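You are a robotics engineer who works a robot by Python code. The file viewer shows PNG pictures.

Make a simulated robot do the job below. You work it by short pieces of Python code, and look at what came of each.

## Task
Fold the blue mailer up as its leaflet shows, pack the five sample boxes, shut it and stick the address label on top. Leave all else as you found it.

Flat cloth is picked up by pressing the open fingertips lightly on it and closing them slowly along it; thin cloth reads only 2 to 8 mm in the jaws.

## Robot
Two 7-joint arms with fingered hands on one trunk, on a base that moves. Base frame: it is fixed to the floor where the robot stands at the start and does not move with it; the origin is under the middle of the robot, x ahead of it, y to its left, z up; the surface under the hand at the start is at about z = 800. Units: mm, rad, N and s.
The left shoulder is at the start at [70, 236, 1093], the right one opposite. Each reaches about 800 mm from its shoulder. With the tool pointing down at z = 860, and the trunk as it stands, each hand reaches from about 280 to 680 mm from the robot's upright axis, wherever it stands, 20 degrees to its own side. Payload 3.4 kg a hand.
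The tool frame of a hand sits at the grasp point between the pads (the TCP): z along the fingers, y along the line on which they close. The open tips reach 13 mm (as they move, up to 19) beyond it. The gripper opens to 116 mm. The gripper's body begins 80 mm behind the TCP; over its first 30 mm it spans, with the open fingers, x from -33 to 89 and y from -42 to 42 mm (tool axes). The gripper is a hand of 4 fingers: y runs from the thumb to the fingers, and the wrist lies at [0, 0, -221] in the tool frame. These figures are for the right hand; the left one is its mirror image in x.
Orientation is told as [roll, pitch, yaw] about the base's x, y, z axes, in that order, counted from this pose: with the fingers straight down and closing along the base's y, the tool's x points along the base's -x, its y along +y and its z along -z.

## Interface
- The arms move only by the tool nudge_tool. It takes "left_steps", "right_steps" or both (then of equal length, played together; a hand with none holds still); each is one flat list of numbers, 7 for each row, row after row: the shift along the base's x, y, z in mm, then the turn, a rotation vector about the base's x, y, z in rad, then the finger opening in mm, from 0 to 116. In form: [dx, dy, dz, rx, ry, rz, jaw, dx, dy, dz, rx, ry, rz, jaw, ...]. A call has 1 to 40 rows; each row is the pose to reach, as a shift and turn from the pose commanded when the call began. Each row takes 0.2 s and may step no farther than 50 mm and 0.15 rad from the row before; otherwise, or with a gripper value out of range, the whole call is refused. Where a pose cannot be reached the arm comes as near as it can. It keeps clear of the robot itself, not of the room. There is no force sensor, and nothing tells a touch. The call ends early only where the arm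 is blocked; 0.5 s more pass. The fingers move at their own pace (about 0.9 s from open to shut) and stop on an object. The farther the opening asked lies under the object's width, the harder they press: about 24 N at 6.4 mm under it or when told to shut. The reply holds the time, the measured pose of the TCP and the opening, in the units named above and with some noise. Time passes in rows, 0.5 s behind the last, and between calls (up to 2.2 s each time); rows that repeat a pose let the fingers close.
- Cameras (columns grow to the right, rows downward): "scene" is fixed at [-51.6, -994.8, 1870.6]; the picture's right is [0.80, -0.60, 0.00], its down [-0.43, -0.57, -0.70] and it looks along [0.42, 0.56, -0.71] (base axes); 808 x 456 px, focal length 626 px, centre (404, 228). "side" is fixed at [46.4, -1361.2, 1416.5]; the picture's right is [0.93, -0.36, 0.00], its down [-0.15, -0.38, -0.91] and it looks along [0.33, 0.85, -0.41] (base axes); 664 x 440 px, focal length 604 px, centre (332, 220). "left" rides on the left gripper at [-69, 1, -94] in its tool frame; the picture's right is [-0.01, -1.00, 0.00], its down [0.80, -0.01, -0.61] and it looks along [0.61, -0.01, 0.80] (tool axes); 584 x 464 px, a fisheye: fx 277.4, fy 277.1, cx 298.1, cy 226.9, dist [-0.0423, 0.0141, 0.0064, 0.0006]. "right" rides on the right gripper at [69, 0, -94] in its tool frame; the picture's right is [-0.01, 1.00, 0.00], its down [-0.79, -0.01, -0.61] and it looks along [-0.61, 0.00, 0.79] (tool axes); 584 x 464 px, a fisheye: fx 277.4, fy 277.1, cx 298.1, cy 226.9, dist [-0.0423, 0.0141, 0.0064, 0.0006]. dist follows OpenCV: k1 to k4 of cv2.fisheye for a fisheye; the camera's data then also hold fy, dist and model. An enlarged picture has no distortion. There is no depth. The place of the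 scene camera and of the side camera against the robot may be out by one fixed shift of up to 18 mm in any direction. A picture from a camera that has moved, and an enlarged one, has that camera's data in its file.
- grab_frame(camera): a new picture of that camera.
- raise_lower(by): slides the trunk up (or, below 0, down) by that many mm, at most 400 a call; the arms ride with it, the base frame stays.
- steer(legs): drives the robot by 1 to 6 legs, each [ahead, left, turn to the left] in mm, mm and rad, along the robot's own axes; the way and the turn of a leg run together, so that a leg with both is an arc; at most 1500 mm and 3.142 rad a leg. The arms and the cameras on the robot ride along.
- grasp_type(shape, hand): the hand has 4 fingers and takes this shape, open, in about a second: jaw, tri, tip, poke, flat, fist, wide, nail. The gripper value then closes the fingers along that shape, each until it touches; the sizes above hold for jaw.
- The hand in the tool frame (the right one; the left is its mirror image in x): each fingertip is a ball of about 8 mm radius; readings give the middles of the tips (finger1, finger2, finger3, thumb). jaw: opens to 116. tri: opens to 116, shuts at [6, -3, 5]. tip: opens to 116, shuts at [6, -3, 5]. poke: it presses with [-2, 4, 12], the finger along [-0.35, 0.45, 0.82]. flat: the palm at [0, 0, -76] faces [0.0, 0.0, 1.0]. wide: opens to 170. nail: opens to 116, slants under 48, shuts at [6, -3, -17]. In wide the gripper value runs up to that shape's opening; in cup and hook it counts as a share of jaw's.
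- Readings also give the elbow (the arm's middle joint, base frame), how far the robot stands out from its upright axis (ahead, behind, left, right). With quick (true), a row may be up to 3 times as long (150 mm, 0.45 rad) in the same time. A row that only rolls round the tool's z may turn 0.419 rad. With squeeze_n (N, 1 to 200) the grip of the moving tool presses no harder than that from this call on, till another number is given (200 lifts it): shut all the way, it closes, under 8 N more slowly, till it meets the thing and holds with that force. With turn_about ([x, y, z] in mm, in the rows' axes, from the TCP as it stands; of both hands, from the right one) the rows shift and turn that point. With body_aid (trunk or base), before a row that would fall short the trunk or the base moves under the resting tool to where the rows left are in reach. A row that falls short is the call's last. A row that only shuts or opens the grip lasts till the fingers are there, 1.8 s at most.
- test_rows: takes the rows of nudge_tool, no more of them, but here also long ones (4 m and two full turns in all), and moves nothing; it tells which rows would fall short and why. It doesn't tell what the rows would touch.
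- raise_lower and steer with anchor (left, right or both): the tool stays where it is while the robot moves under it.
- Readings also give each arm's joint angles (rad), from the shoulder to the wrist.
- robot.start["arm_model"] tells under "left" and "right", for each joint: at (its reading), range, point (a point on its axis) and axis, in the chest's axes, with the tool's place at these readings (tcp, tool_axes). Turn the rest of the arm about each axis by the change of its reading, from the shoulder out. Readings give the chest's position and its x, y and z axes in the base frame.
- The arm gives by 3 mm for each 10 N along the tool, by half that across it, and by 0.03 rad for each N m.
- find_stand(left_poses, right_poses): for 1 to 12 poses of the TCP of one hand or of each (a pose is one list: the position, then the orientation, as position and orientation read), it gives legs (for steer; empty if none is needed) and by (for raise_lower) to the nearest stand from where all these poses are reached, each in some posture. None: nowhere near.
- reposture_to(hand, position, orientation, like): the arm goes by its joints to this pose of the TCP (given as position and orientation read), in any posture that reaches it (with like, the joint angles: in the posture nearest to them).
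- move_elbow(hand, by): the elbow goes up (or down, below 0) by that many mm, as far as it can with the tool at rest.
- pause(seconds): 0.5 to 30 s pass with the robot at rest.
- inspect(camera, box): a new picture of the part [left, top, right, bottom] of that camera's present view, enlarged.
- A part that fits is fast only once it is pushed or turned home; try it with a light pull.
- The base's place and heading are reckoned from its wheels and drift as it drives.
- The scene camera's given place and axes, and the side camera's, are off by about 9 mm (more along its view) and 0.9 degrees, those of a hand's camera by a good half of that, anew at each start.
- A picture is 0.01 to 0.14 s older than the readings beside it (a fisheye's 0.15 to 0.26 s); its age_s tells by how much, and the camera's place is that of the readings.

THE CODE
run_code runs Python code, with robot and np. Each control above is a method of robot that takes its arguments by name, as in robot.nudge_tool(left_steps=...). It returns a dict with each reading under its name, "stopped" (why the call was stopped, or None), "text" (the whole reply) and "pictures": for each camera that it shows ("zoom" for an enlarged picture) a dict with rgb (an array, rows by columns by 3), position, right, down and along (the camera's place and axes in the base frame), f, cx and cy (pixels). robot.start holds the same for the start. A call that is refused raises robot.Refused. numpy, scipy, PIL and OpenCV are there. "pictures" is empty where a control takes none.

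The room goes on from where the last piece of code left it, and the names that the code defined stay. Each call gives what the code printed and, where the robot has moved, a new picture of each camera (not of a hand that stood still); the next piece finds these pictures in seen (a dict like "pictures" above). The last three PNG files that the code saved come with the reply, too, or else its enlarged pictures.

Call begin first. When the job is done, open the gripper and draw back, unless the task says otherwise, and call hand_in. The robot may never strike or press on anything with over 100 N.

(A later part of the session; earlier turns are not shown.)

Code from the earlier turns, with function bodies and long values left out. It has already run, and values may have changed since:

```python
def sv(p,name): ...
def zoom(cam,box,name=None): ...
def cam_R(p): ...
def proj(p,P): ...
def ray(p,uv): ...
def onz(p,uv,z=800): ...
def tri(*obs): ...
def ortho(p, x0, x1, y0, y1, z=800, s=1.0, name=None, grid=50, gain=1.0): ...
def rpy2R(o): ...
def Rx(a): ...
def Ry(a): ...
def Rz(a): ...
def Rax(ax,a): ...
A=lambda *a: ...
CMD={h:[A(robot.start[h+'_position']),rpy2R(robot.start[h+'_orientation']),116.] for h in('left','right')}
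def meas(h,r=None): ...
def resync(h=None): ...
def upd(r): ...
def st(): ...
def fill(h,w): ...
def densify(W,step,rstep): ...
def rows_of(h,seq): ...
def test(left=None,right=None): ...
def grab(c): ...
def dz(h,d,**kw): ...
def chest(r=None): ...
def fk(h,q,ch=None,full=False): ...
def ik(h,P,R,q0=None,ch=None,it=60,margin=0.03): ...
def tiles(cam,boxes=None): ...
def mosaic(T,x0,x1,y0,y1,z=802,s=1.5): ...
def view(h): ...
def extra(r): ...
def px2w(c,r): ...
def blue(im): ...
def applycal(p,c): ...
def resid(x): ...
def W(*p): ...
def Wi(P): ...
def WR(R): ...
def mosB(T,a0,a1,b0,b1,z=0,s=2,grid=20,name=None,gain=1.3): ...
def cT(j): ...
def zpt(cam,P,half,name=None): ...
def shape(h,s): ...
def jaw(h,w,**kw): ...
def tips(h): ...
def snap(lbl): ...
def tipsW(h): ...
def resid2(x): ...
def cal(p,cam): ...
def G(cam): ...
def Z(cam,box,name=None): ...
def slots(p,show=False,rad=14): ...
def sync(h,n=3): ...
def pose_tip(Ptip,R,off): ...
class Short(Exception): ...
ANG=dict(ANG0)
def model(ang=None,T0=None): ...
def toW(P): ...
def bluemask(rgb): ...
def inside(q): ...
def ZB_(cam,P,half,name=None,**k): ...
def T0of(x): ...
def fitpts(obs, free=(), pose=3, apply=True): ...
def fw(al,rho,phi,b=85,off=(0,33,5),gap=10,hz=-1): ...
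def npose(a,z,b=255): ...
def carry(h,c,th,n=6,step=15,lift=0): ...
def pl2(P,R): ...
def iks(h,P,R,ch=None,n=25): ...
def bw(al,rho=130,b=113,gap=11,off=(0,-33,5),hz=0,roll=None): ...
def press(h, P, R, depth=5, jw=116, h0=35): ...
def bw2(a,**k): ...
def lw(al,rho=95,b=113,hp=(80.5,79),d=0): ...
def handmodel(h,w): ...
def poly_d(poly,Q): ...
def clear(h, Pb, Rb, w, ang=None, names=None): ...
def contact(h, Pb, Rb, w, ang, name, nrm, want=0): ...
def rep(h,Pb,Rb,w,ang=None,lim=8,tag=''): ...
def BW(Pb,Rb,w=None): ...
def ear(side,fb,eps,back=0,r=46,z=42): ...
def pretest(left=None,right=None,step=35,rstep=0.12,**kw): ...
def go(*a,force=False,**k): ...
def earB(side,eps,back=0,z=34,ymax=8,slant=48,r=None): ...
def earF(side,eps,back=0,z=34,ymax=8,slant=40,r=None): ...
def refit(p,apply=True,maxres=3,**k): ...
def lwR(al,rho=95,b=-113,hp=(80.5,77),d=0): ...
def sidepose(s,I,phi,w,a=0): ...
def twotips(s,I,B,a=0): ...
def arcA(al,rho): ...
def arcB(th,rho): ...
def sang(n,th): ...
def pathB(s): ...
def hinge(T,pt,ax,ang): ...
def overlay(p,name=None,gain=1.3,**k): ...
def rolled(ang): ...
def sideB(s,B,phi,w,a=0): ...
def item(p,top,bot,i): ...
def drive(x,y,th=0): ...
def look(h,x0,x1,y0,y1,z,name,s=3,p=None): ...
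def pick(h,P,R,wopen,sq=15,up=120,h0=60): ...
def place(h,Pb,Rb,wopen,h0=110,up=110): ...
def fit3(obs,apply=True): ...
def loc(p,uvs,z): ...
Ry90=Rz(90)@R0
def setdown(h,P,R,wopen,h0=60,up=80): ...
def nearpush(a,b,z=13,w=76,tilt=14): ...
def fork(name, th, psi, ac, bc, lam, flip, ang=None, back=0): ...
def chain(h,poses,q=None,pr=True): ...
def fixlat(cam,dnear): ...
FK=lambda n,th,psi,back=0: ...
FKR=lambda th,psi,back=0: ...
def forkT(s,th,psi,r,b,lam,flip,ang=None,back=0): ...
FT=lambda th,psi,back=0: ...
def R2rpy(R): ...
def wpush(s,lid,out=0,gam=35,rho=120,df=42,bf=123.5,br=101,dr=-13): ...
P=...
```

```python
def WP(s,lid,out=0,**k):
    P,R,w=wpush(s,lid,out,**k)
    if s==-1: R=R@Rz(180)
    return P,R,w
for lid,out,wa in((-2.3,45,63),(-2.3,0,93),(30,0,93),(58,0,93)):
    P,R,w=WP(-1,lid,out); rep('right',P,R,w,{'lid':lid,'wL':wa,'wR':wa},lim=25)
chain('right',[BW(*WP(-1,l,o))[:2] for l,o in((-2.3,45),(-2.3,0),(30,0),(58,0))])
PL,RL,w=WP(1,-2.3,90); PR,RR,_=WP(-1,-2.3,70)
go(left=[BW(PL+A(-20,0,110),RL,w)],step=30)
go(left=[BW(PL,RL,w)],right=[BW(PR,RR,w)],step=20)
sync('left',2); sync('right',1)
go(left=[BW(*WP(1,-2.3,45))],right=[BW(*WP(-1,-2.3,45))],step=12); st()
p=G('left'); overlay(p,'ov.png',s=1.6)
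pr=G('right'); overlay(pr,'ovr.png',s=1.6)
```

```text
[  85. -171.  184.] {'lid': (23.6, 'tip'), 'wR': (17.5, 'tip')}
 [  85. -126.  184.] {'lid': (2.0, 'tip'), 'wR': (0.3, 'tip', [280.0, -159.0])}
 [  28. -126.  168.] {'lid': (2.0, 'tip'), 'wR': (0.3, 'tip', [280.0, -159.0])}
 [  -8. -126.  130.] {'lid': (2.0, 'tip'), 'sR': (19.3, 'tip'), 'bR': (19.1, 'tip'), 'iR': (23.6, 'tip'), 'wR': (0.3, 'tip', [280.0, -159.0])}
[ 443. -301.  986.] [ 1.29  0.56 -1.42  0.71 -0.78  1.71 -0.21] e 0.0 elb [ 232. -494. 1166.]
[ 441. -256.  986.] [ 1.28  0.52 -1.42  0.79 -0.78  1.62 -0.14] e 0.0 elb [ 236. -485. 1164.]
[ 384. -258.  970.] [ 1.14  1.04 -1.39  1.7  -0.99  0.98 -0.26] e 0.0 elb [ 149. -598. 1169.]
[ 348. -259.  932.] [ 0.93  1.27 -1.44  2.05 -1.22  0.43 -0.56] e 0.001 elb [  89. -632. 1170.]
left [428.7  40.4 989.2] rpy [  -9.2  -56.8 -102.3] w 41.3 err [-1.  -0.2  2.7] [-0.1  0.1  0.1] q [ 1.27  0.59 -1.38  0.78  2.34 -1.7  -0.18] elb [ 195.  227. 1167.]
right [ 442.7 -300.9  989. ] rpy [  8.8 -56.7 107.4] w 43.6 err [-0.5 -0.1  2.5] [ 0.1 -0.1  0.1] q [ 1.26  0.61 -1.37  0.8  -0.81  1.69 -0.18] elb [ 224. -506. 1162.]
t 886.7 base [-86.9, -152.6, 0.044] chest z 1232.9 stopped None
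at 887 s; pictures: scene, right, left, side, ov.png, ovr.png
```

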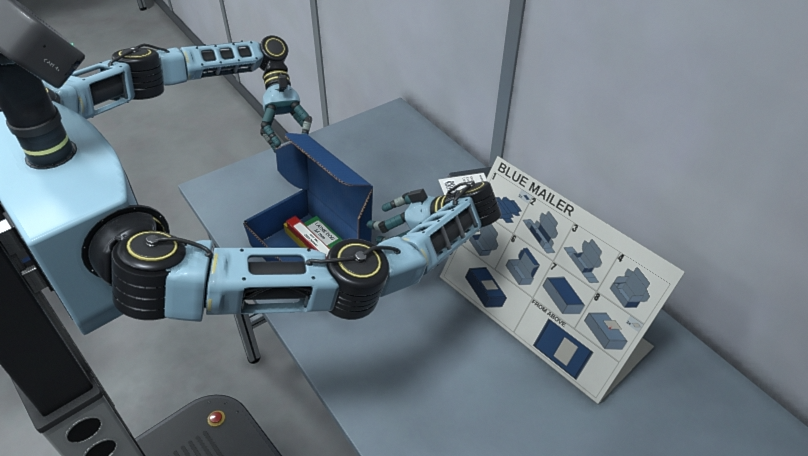

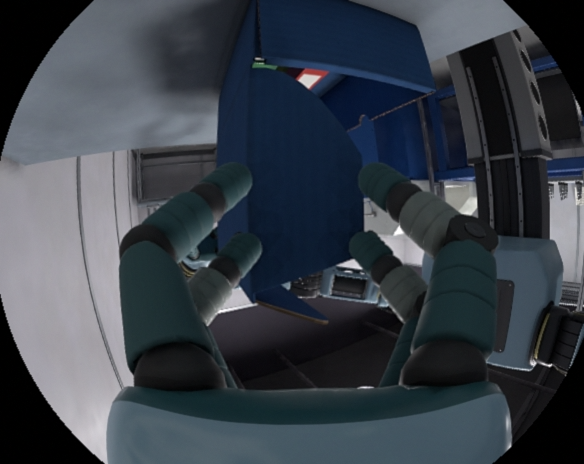

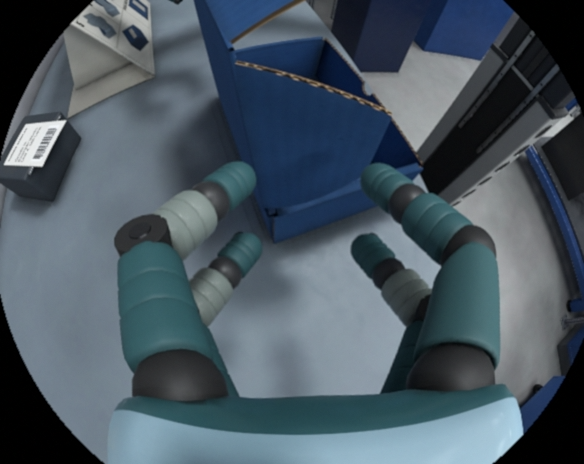

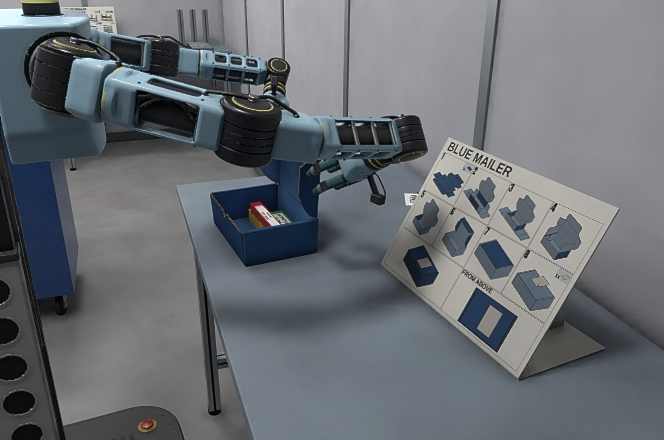

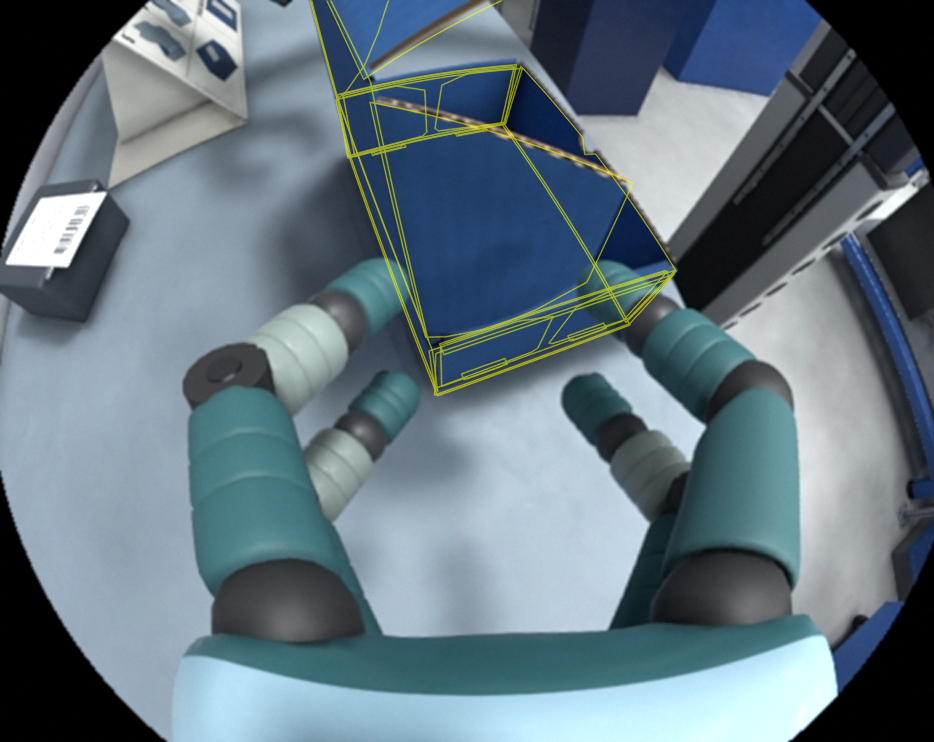

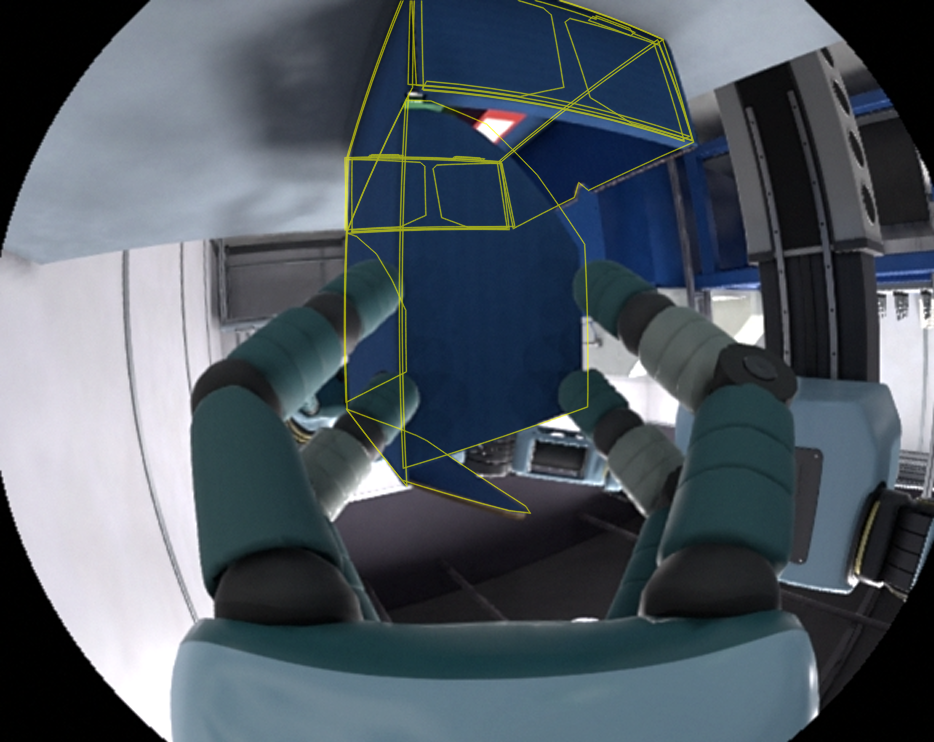

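```python
def both(lst,step=5,**k):
    go(left=[BW(*WP(1,l,o))[:2] for l,o in lst],right=[BW(*WP(-1,l,o))[:2] for l,o in lst],step=step,**k)
both([(-4,34),(-4,12),(-2.5,0)],step=5); st()
print(np.round([Wi(t) for t in tipsW('left')],1).tolist()); print(np.round([Wi(t) for t in tipsW('right')],1).tolist())
g={'wL':93,'wR':93}
p=G('left'); overlay(p,'ov.png',s=1.6,ang=g)
pr=G('right'); overlay(pr,'ovr.png',s=1.6,ang=g)
ZB_('scene',W(40,0,130),170,'s.png',ang=g)
```

```text
left [431.6  -5.1 988.8] rpy [  -9.6  -56.8 -102. ] w 43.0 err [-0.3 -0.8  2.3] [-0.   0.2 -0. ] q [ 1.26  0.52 -1.36  0.83  2.32 -1.63 -0.11] elb [ 207.  210. 1159.]
right [ 440.3 -257.   987.1] rpy [  9.2 -56.7 106.9] w 43.7 err [-1.5 -1.2  0.6] [-0.1 -0.1  0. ] q [ 1.25  0.56 -1.36  0.87 -0.82  1.61 -0.1 ] elb [ 233. -492. 1162.]
t 889.5 base [-86.9, -152.6, 0.044] chest z 1232.9 stopped None
[[107.0, 100.7, 198.2], [112.8, 120.3, 165.0], [59.0, 142.1, 170.8], [53.2, 123.0, 201.7]]
[[57.5, -145.0, 169.0], [52.6, -124.2, 200.6], [106.2, -102.7, 196.3], [112.2, -123.0, 164.2]]
at 890 s; pictures: scene, right, left, side, ov.png, ovr.png, s.png
```

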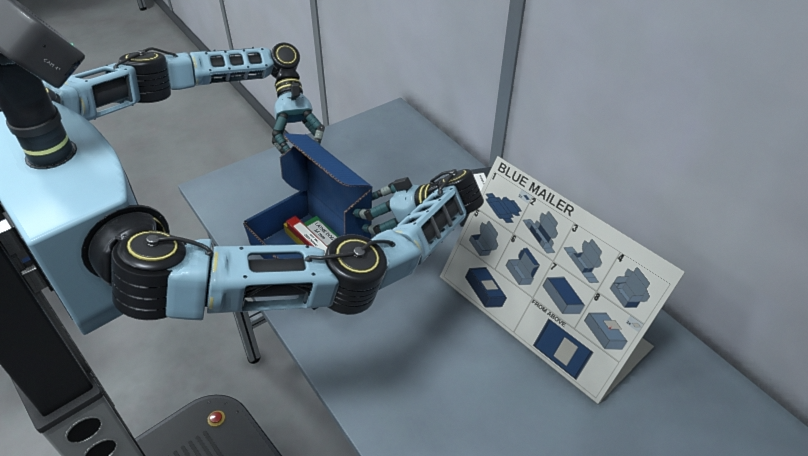

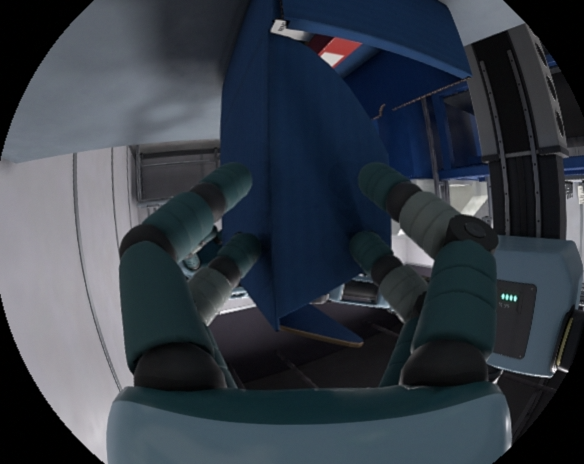

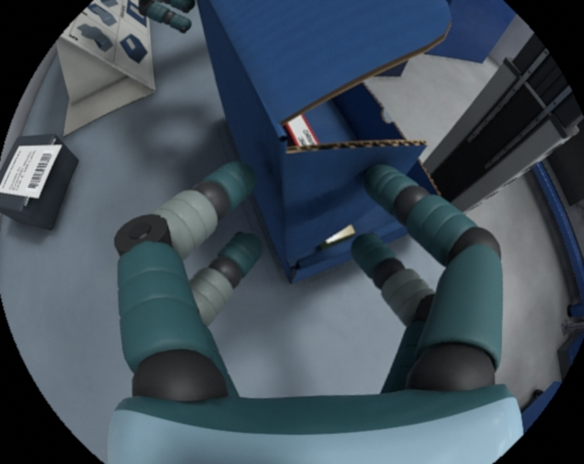

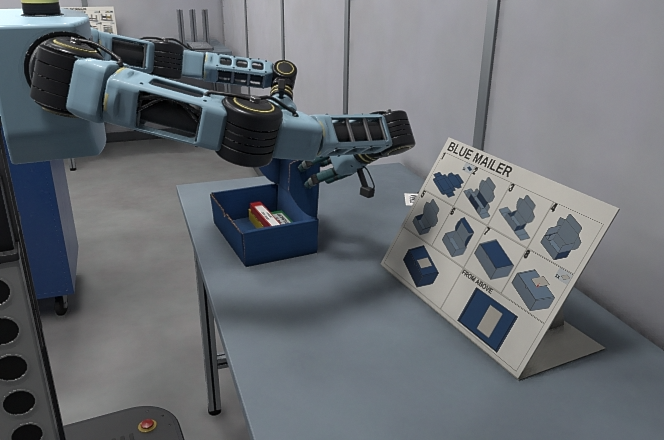

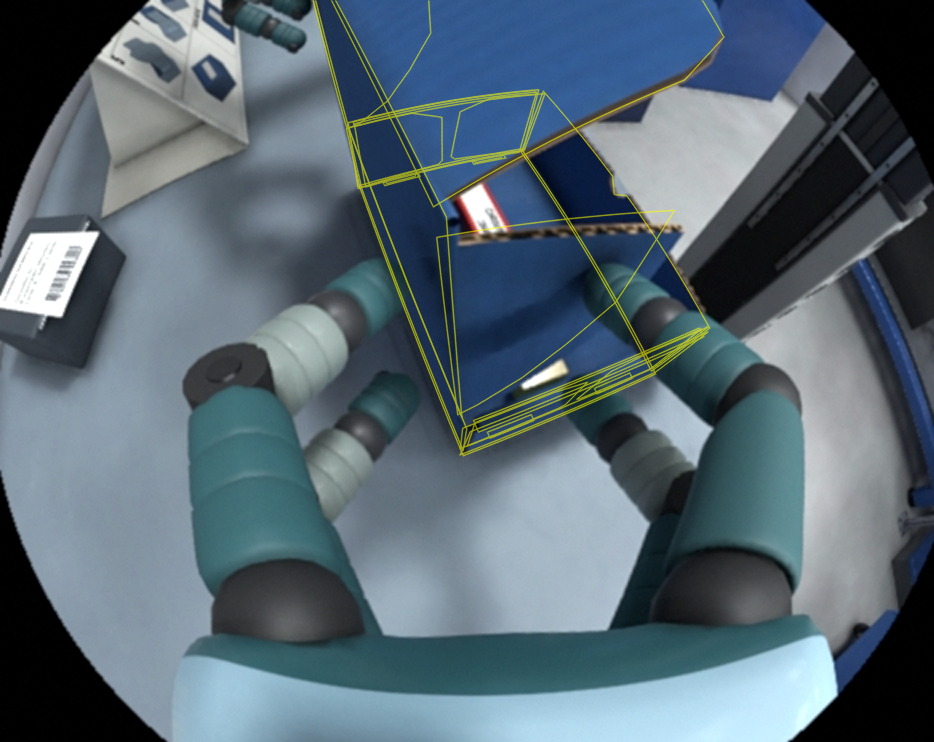

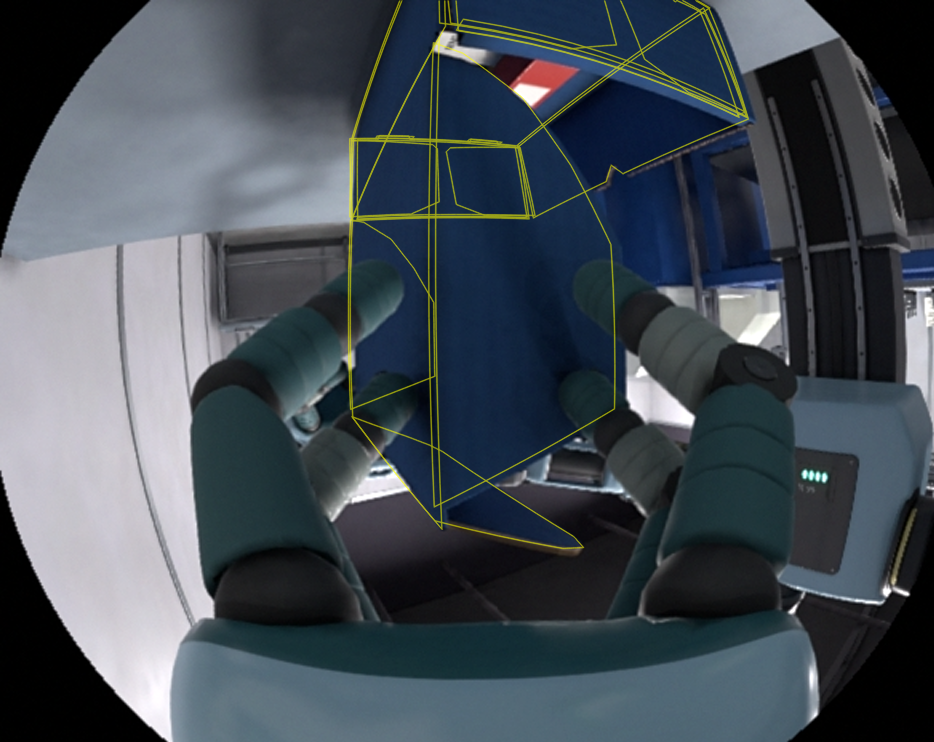

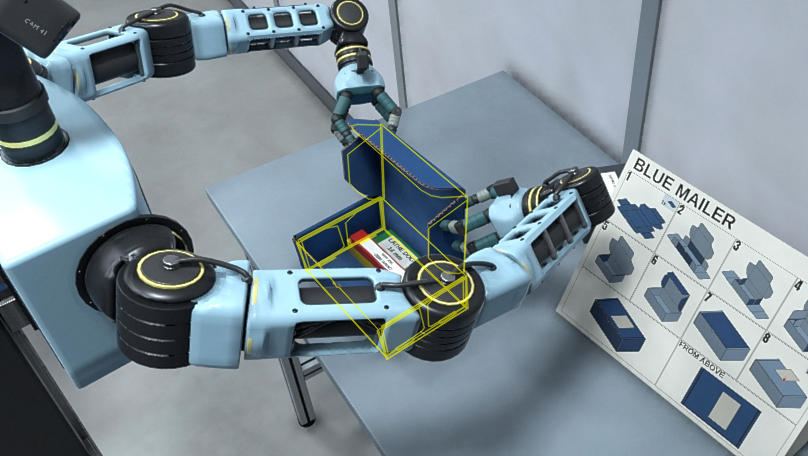

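```python
both([(l,0) for l in range(1,34,4)],step=8); st()
g={'wL':93,'wR':93,'lid':34}
p=G('left'); overlay(p,'ov.png',s=1.6,ang=g)
ZB_('left',W(50,118,85),45,'zl.png',ang=g,only=['sL'])
ZB_('right',W(50,-118,85),45,'zr.png',ang=g,only=['sL'])
```

```text
left [369.3  -7.2 969.7] rpy [  35.2  -36.6 -136.1] w 44.5 err [-0.2 -0.4  3.3] [ 0.3 -0.2 -0.1] q [ 1.09  1.07 -1.34  1.78  2.08 -0.94 -0.25] elb [ 104.  321. 1166.]
right [ 378.2 -259.4  968.2] rpy [-35.4 -36.8 140.4] w 43.7 err [-1.2 -1.1  1.8] [-0.1 -0.1 -0.2] q [ 1.1   1.09 -1.36  1.79 -1.04  0.93 -0.26] elb [ 137. -607. 1169.]
t 892.0 base [-86.9, -152.6, 0.044] chest z 1233.0 stopped None
at 892 s; pictures: scene, right, left, side, ov.png, zl.png, zr.png
```

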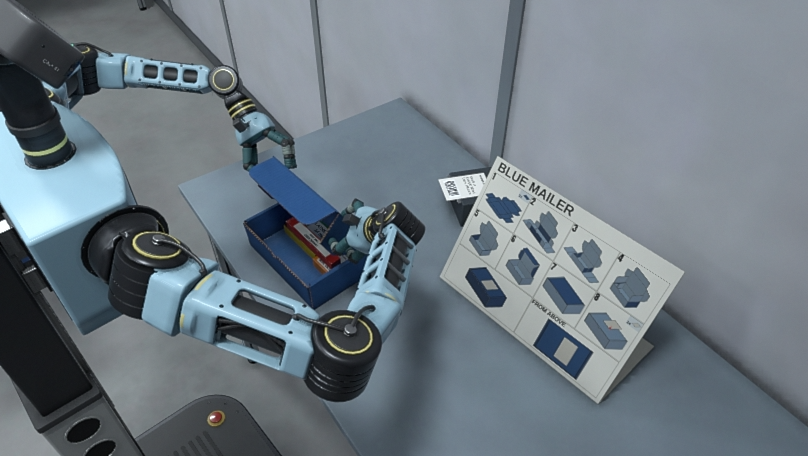

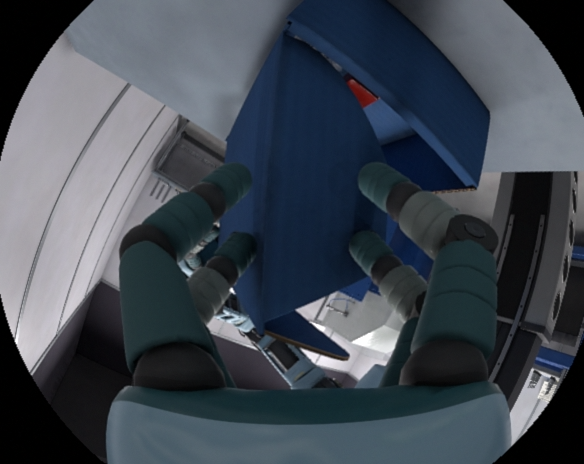

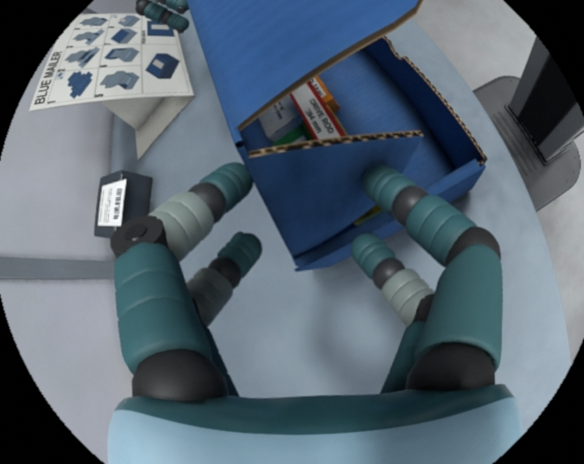

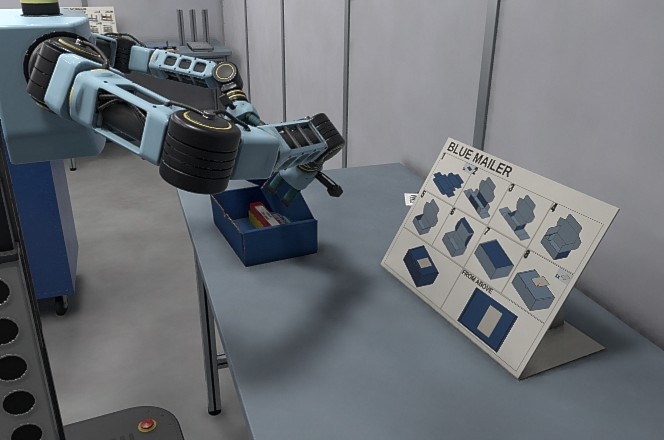

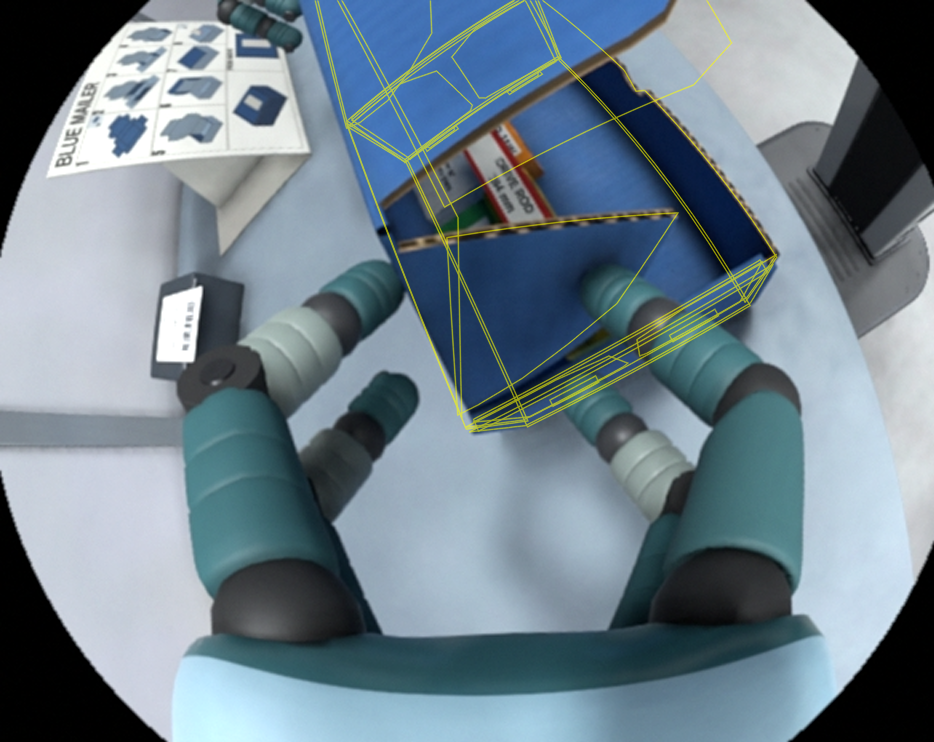

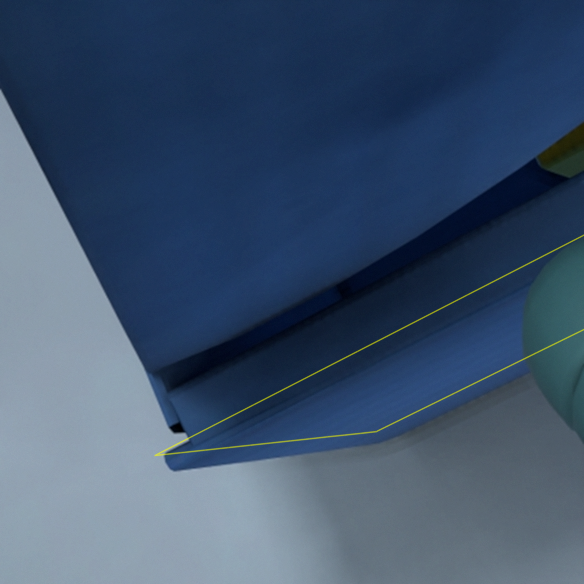

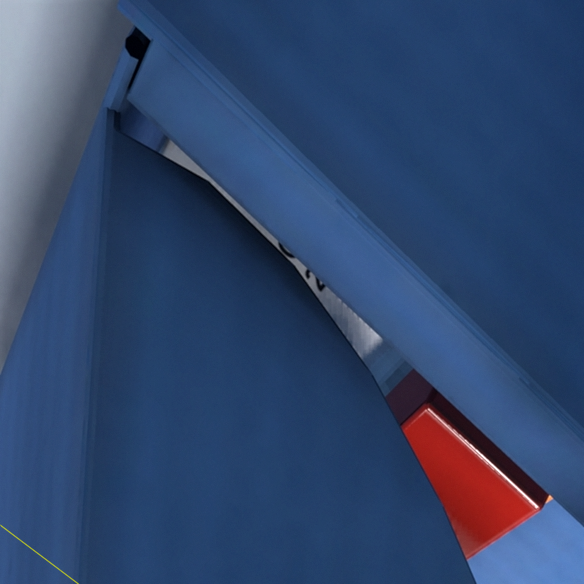

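```python
both([(l,0) for l in range(37,62,4)],step=7); st()
g={'wL':93,'wR':93,'lid':57}
p=G('left'); overlay(p,'ov.png',s=1.6,ang=g)
pr=G('right'); overlay(pr,'ovr.png',s=1.6,ang=g)
ZB_('side',W(0,0,120),130,'s.png',ang=g)
```

```text
left [335.5  -9.9 929.5] rpy [  54.   -14.6 -144.3] w 42.6 err [-0.2 -1.8  2.7] [0.1 0.1 0.2] q [ 0.89  1.28 -1.42  2.09  1.86 -0.38 -0.55] elb [  42.  346. 1168.]
right [ 343.5 -259.3  927.8] rpy [-54.3 -14.3 148.8] w 43.7 err [-2.2  0.3  1. ] [ 0.  -0.2 -0.2] q [ 0.86  1.29 -1.4   2.09 -1.26  0.37 -0.58] elb [  82. -638. 1166.]
t 896.3 base [-86.9, -152.6, 0.044] chest z 1230.2 stopped None
at 896 s; pictures: scene, right, left, side, ov.png, ovr.png, s.png
```

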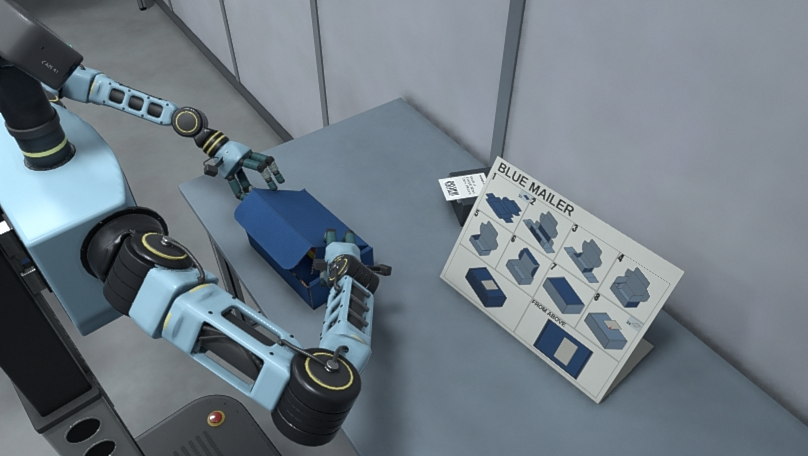

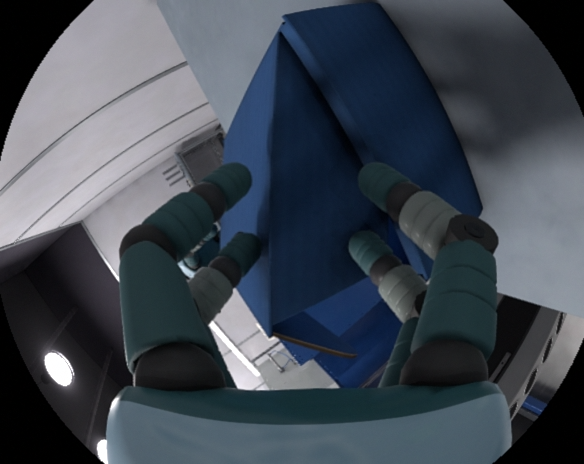

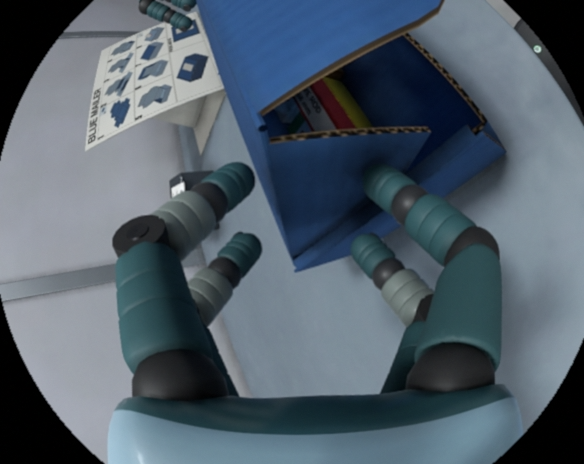

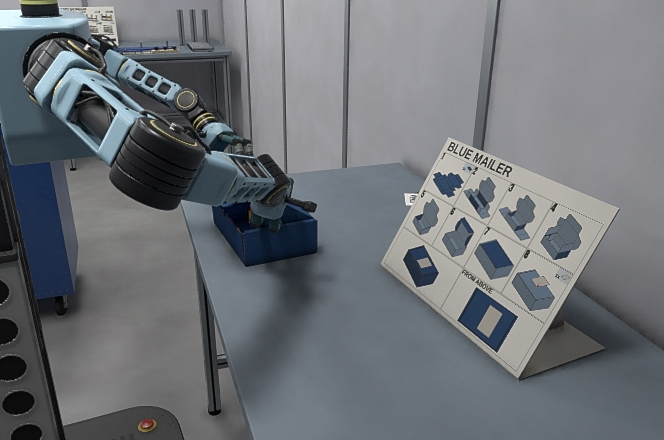

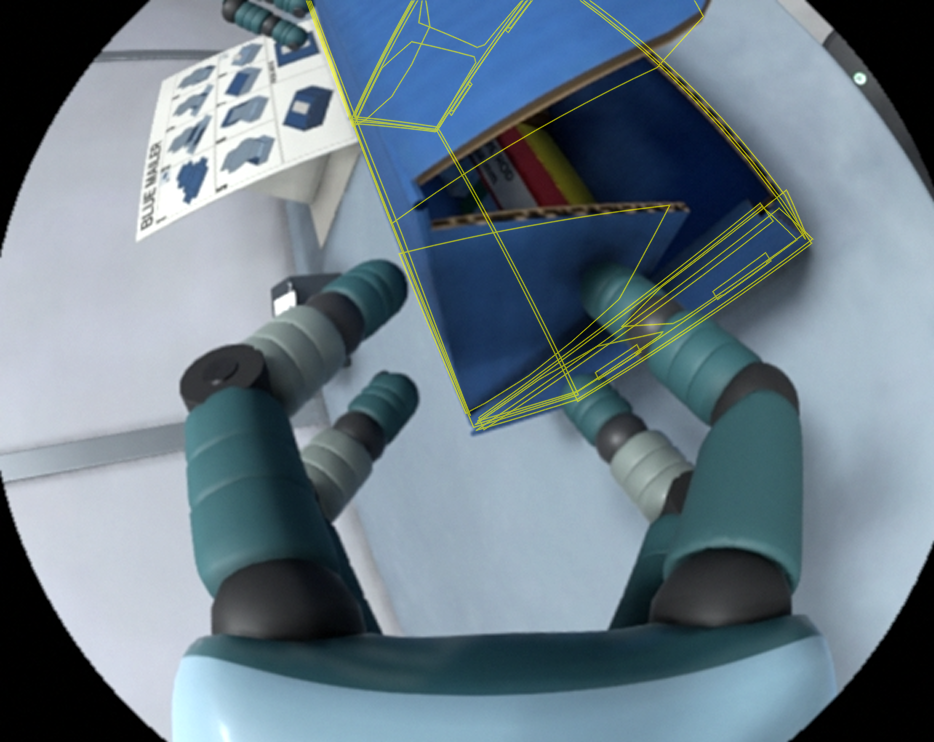

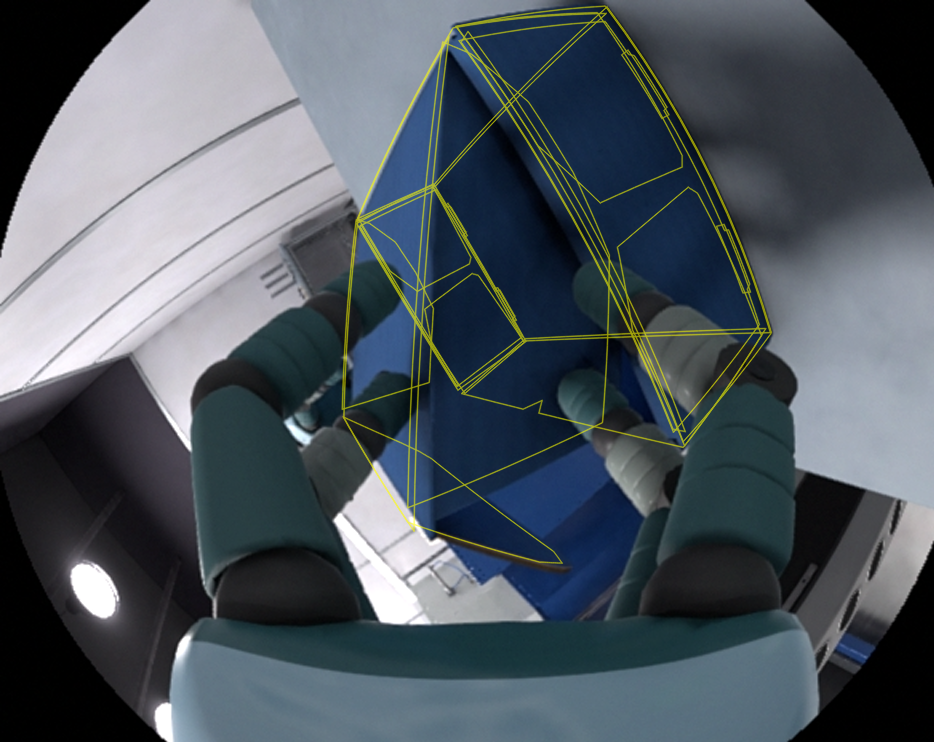

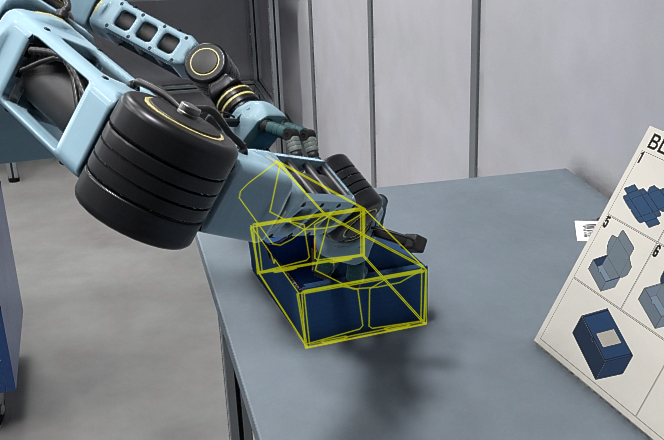

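```python
go(left=[BW(*WP(1,61,5))[:2]],right=[BW(*WP(-1,61,5))[:2]],step=3)
go(left=[BW(*WP(1,61,60))[:2]],step=10)
def VT(lid,th,r=47,D=72,b=15,back=0,gap=0):
    model({'lid':lid}); T=model.Ts['lid']; t=np.radians(th)
    F=A(321+r*np.cos(t)+11*np.sin(t),b,r*np.sin(t)-11*np.cos(t)); dr=-11-gap
    Rr=A(F[0]-np.sqrt(D*D-(F[2]-dr)**2),b,dr)
    y=(F-Rr)/D; z=A(-y[2],0,y[0]); x=np.cross(y,z); Rf=np.c_[x,y,z]
    P=(F+Rr)/2-(4.6+back)*z
    return T[:3,:3]@P+T[:3,3],T[:3,:3]@Rf,D-16
for lid,th in((59,66),(59,85),(59,103),(66,103),(71,103)):
    P,R,w=VT(lid,th); model({'lid':lid,'tuck':th}); tip=(model.Ts['tuck']@A(394,0,-3,1))[:3]
    rep('left',P,R,w,{'lid':lid,'tuck':th,'wL':90,'wR':90},lim=20,tag=f'lid{lid} th{th} tucktip {np.round(tip)} cam {np.round(P+R@A(-69,0,-94))} wrist {np.round(P+R@A(0,0,-221))}')
st()
chain('left',[BW(A(-30,170,260),Ry(-15)@Ry90)[:2],BW(*VT(59,66,back=60))[:2]]+[BW(*VT(l,t))[:2] for l,t in((59,66),(59,103),(71,103))])
pr=G('right'); overlay(pr,'ovr.png',s=1.6,ang={'wL':90,'wR':90,'lid':59})
```

```text
lid59 th66 tucktip [-111.    0.  130.] cam [-75.  84. 253.] wrist [-96.  15. 379.] [-60.  15. 161.] {'lid': (-0.0, 'tip', [298.0, -4.0]), 'tuck': (0.9, 'tip', [369.0, -4.0])}
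lid59 th85 tucktip [-95.   0. 111.] cam [-83.  84. 241.] wrist [-123.   15.  362.] [-54.  15. 152.] {'lid': (-0.0, 'tip', [292.0, -4.0]), 'tuck': (1.4, 'tip')}
lid59 th103 tucktip [-75.   0.  99.] cam [-78.  84. 231.] wrist [-125.   15.  349.] [-44.  15. 143.] {'lid': (-0.0, 'tip', [280.0, -4.0]), 'tuck': (1.8, 'tip')}
lid66 th103 tucktip [-77.   0.  80.] cam [-96.  84. 210.] wrist [-156.   15.  321.] [-51.  15. 127.] {'lid': (-0.0, 'tip', [280.0, -4.0]), 'tuck': (1.8, 'tip')}
lid71 th103 tucktip [-77.   0.  65.] cam [-107.   84.  193.] wrist [-177.   15.  299.] [-55.  15. 115.] {'F': (7.4, 'tip'), 'lid': (-0.0, 'tip', [280.0, -4.0]), 'tuck': (1.8, 'tip')}
left [333.5  51.9 929.6] rpy [  54.   -14.6 -144.3] w 43.3 err [0.1 0.1 2.8] [0.1 0.2 0.1] q [ 0.77  1.41 -1.29  2.02  2.24 -0.48 -0.96] elb [  14.  356. 1184.]
right [ 344.4 -264.1  926.5] rpy [-54.4 -14.4 148.7] w 43.3 err [-1.5  0.5 -0.3] [ 0.2 -0.1 -0.3] q [ 0.85  1.3  -1.4   2.09 -1.23  0.37 -0.62] elb [  79. -636. 1166.]
t 898.9 base [-86.9, -152.6, 0.044] chest z 1230.2 stopped None
[ 315.   35. 1062.] [ 1.39  0.96 -1.22  2.26  1.37 -1.71 -1.9 ] e 0.0 elb [ 137.  304. 1208.]
[ 281. -121. 1022.] [ 1.38  0.39 -1.37  2.05  1.3  -1.77 -1.54] e 0.0 elb [ 225.  176. 1185.]
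[ 291. -121.  963.] [ 1.29  0.4  -1.48  2.01  1.16 -1.66 -1.58] e 0.0 elb [ 218.  180. 1160.]
[ 307. -120.  945.] [ 1.29  0.41 -1.59  2.08  0.91 -1.62 -1.48] e 0.001 elb [ 216.  181. 1156.]
[ 296. -121.  917.] [ 1.25  0.38 -1.77  2.16  0.58 -1.64 -1.31] e 0.0 elb [ 214.  174. 1140.]
at 899 s; pictures: scene, right, left, side, ovr.png
```

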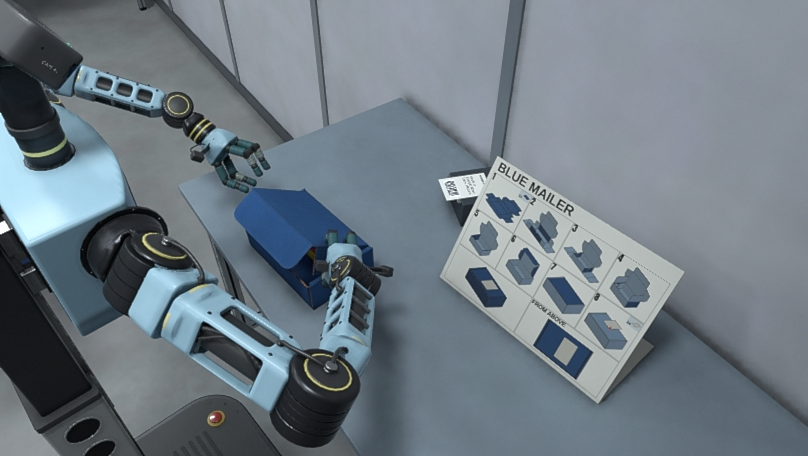

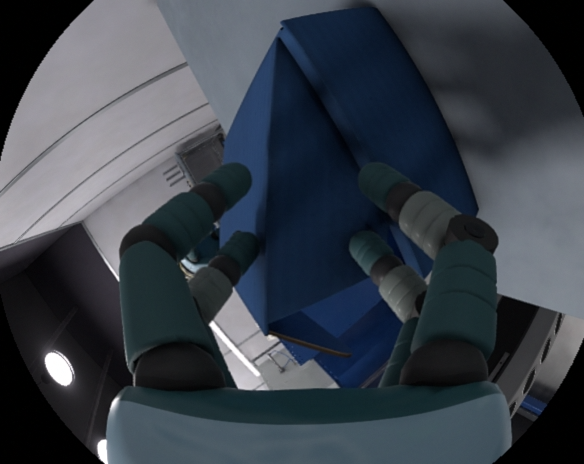

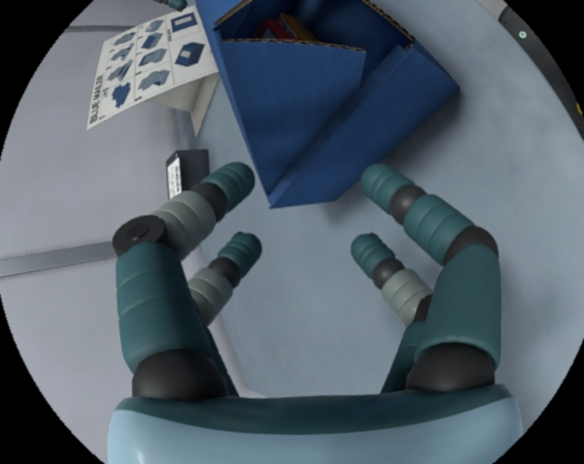

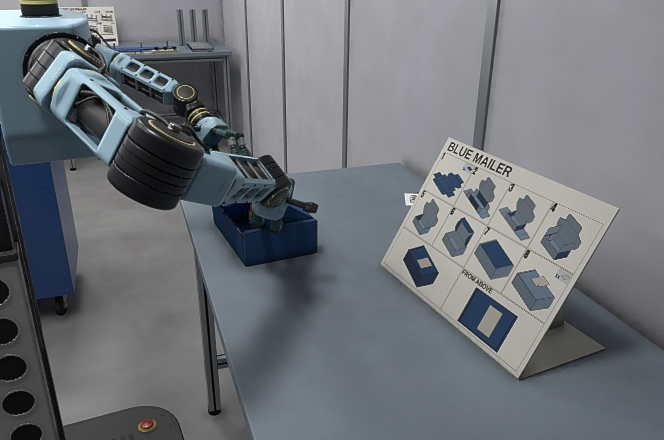

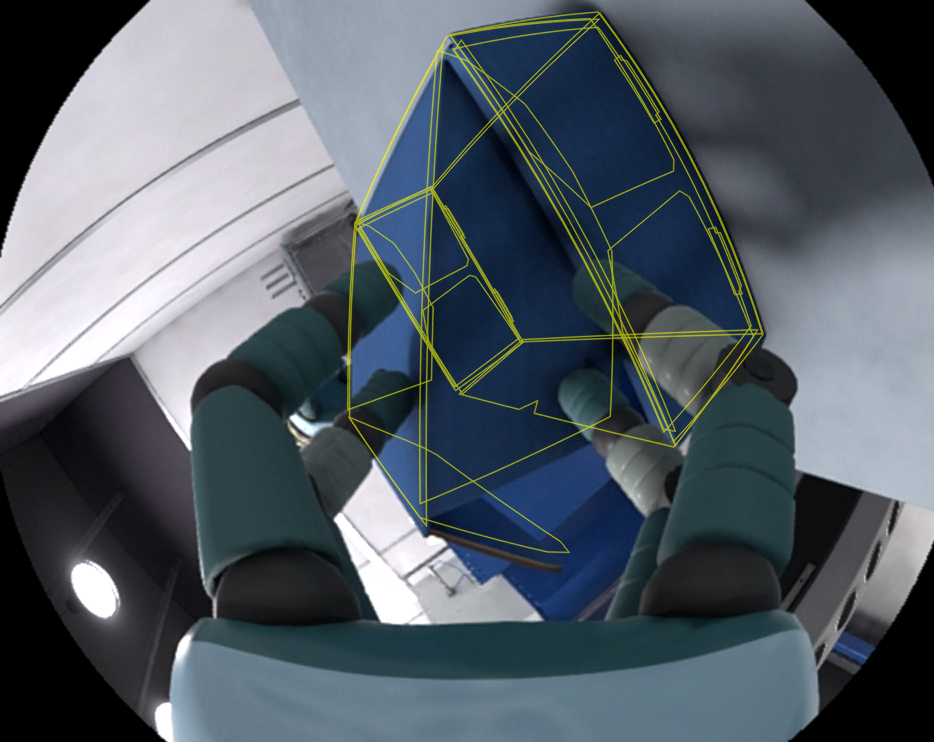

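```python
ANG.update(wL=90,wR=90,lid=59,tuck=66)
P=Wi(CMD['left'][0]); 
go(left=[(W(*(P+A(0,10,90))),)],step=25)
go(left=[BW(A(-30,170,260),Ry(-15)@Ry90,56)],step=25,rstep=0.14)
go(left=[BW(*VT(59,66,back=90))],step=25); sync('left',2)
go(left=[BW(*VT(59,66,back=45))],step=15); st()
p=G('left'); overlay(p,'ov.png',s=2)
```

```text
left [ 284.8 -120.2 1006.9] rpy [-9.2 -0.1 91.8] w 55.2 err [ 0.9  0.9 -0. ] [ 0.1  0.2 -0.5] q [ 1.44  0.41 -1.49  2.06  1.31 -1.66 -1.53] elb [ 225.  183. 1205.]
right [ 344.1 -266.7  927.1] rpy [-54.4 -14.4 148.8] w 43.2 err [-1.8 -2.1  0.3] [ 0.2 -0.1 -0.3] q [ 0.83  1.29 -1.4   2.07 -1.22  0.36 -0.65] elb [  82. -635. 1172.]
t 909.4 base [-86.9, -152.6, 0.044] chest z 1237.7 stopped None
at 909 s; pictures: scene, left, side, ov.png
```

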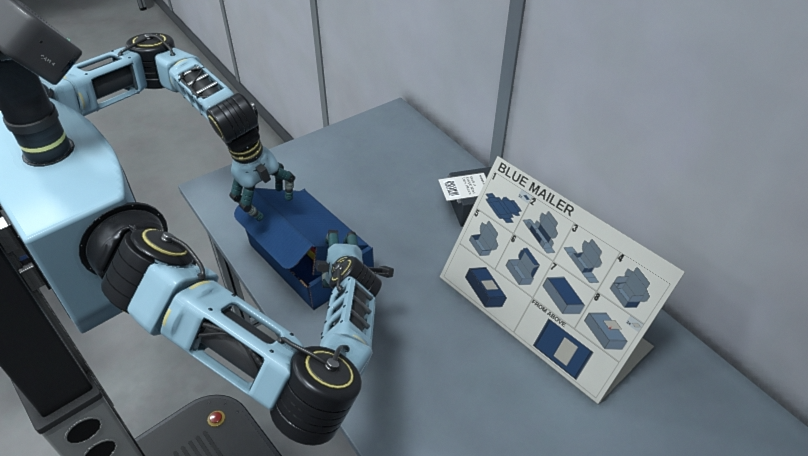

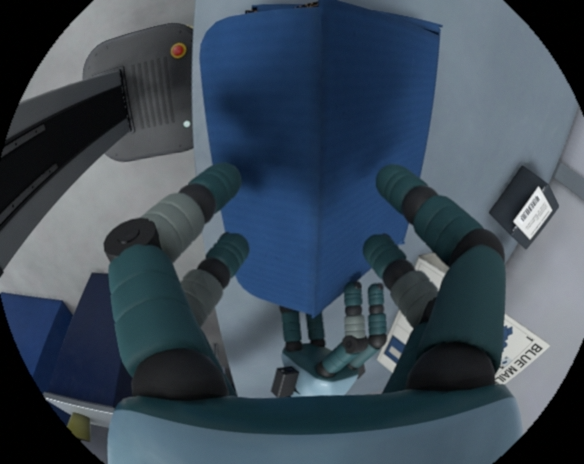

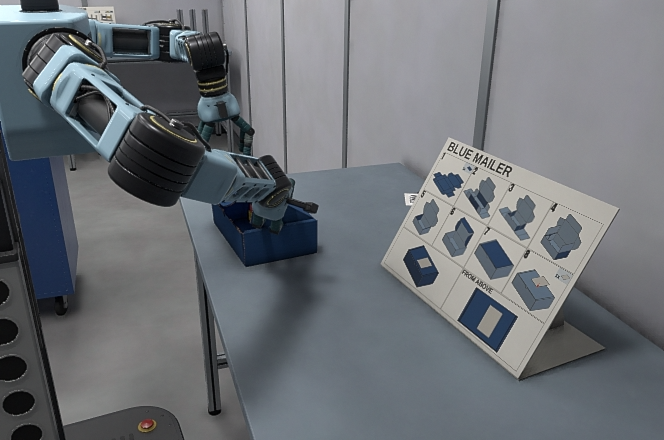

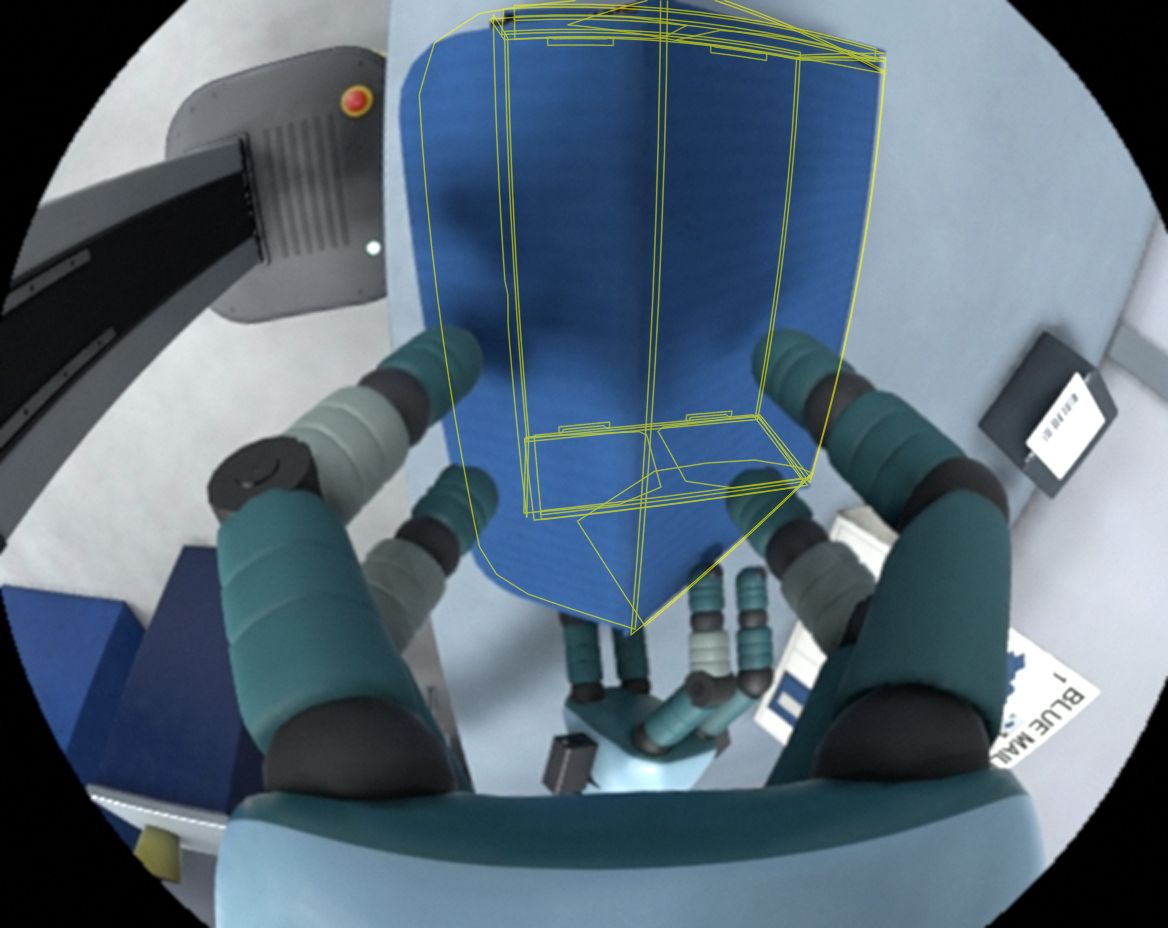

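```python
model(); T=model.Ts['tuck']; c=(T@A(345,-112,-1.5,1))[:3]
zl=ZB_('left',W(*c),55,'zl.png',only=['tuck','lid'])
zr=ZB_('right',W(*c),55,'zr.png',only=['tuck','lid'])
```

```text
at 909 s; pictures: zl.png, zr.png
```

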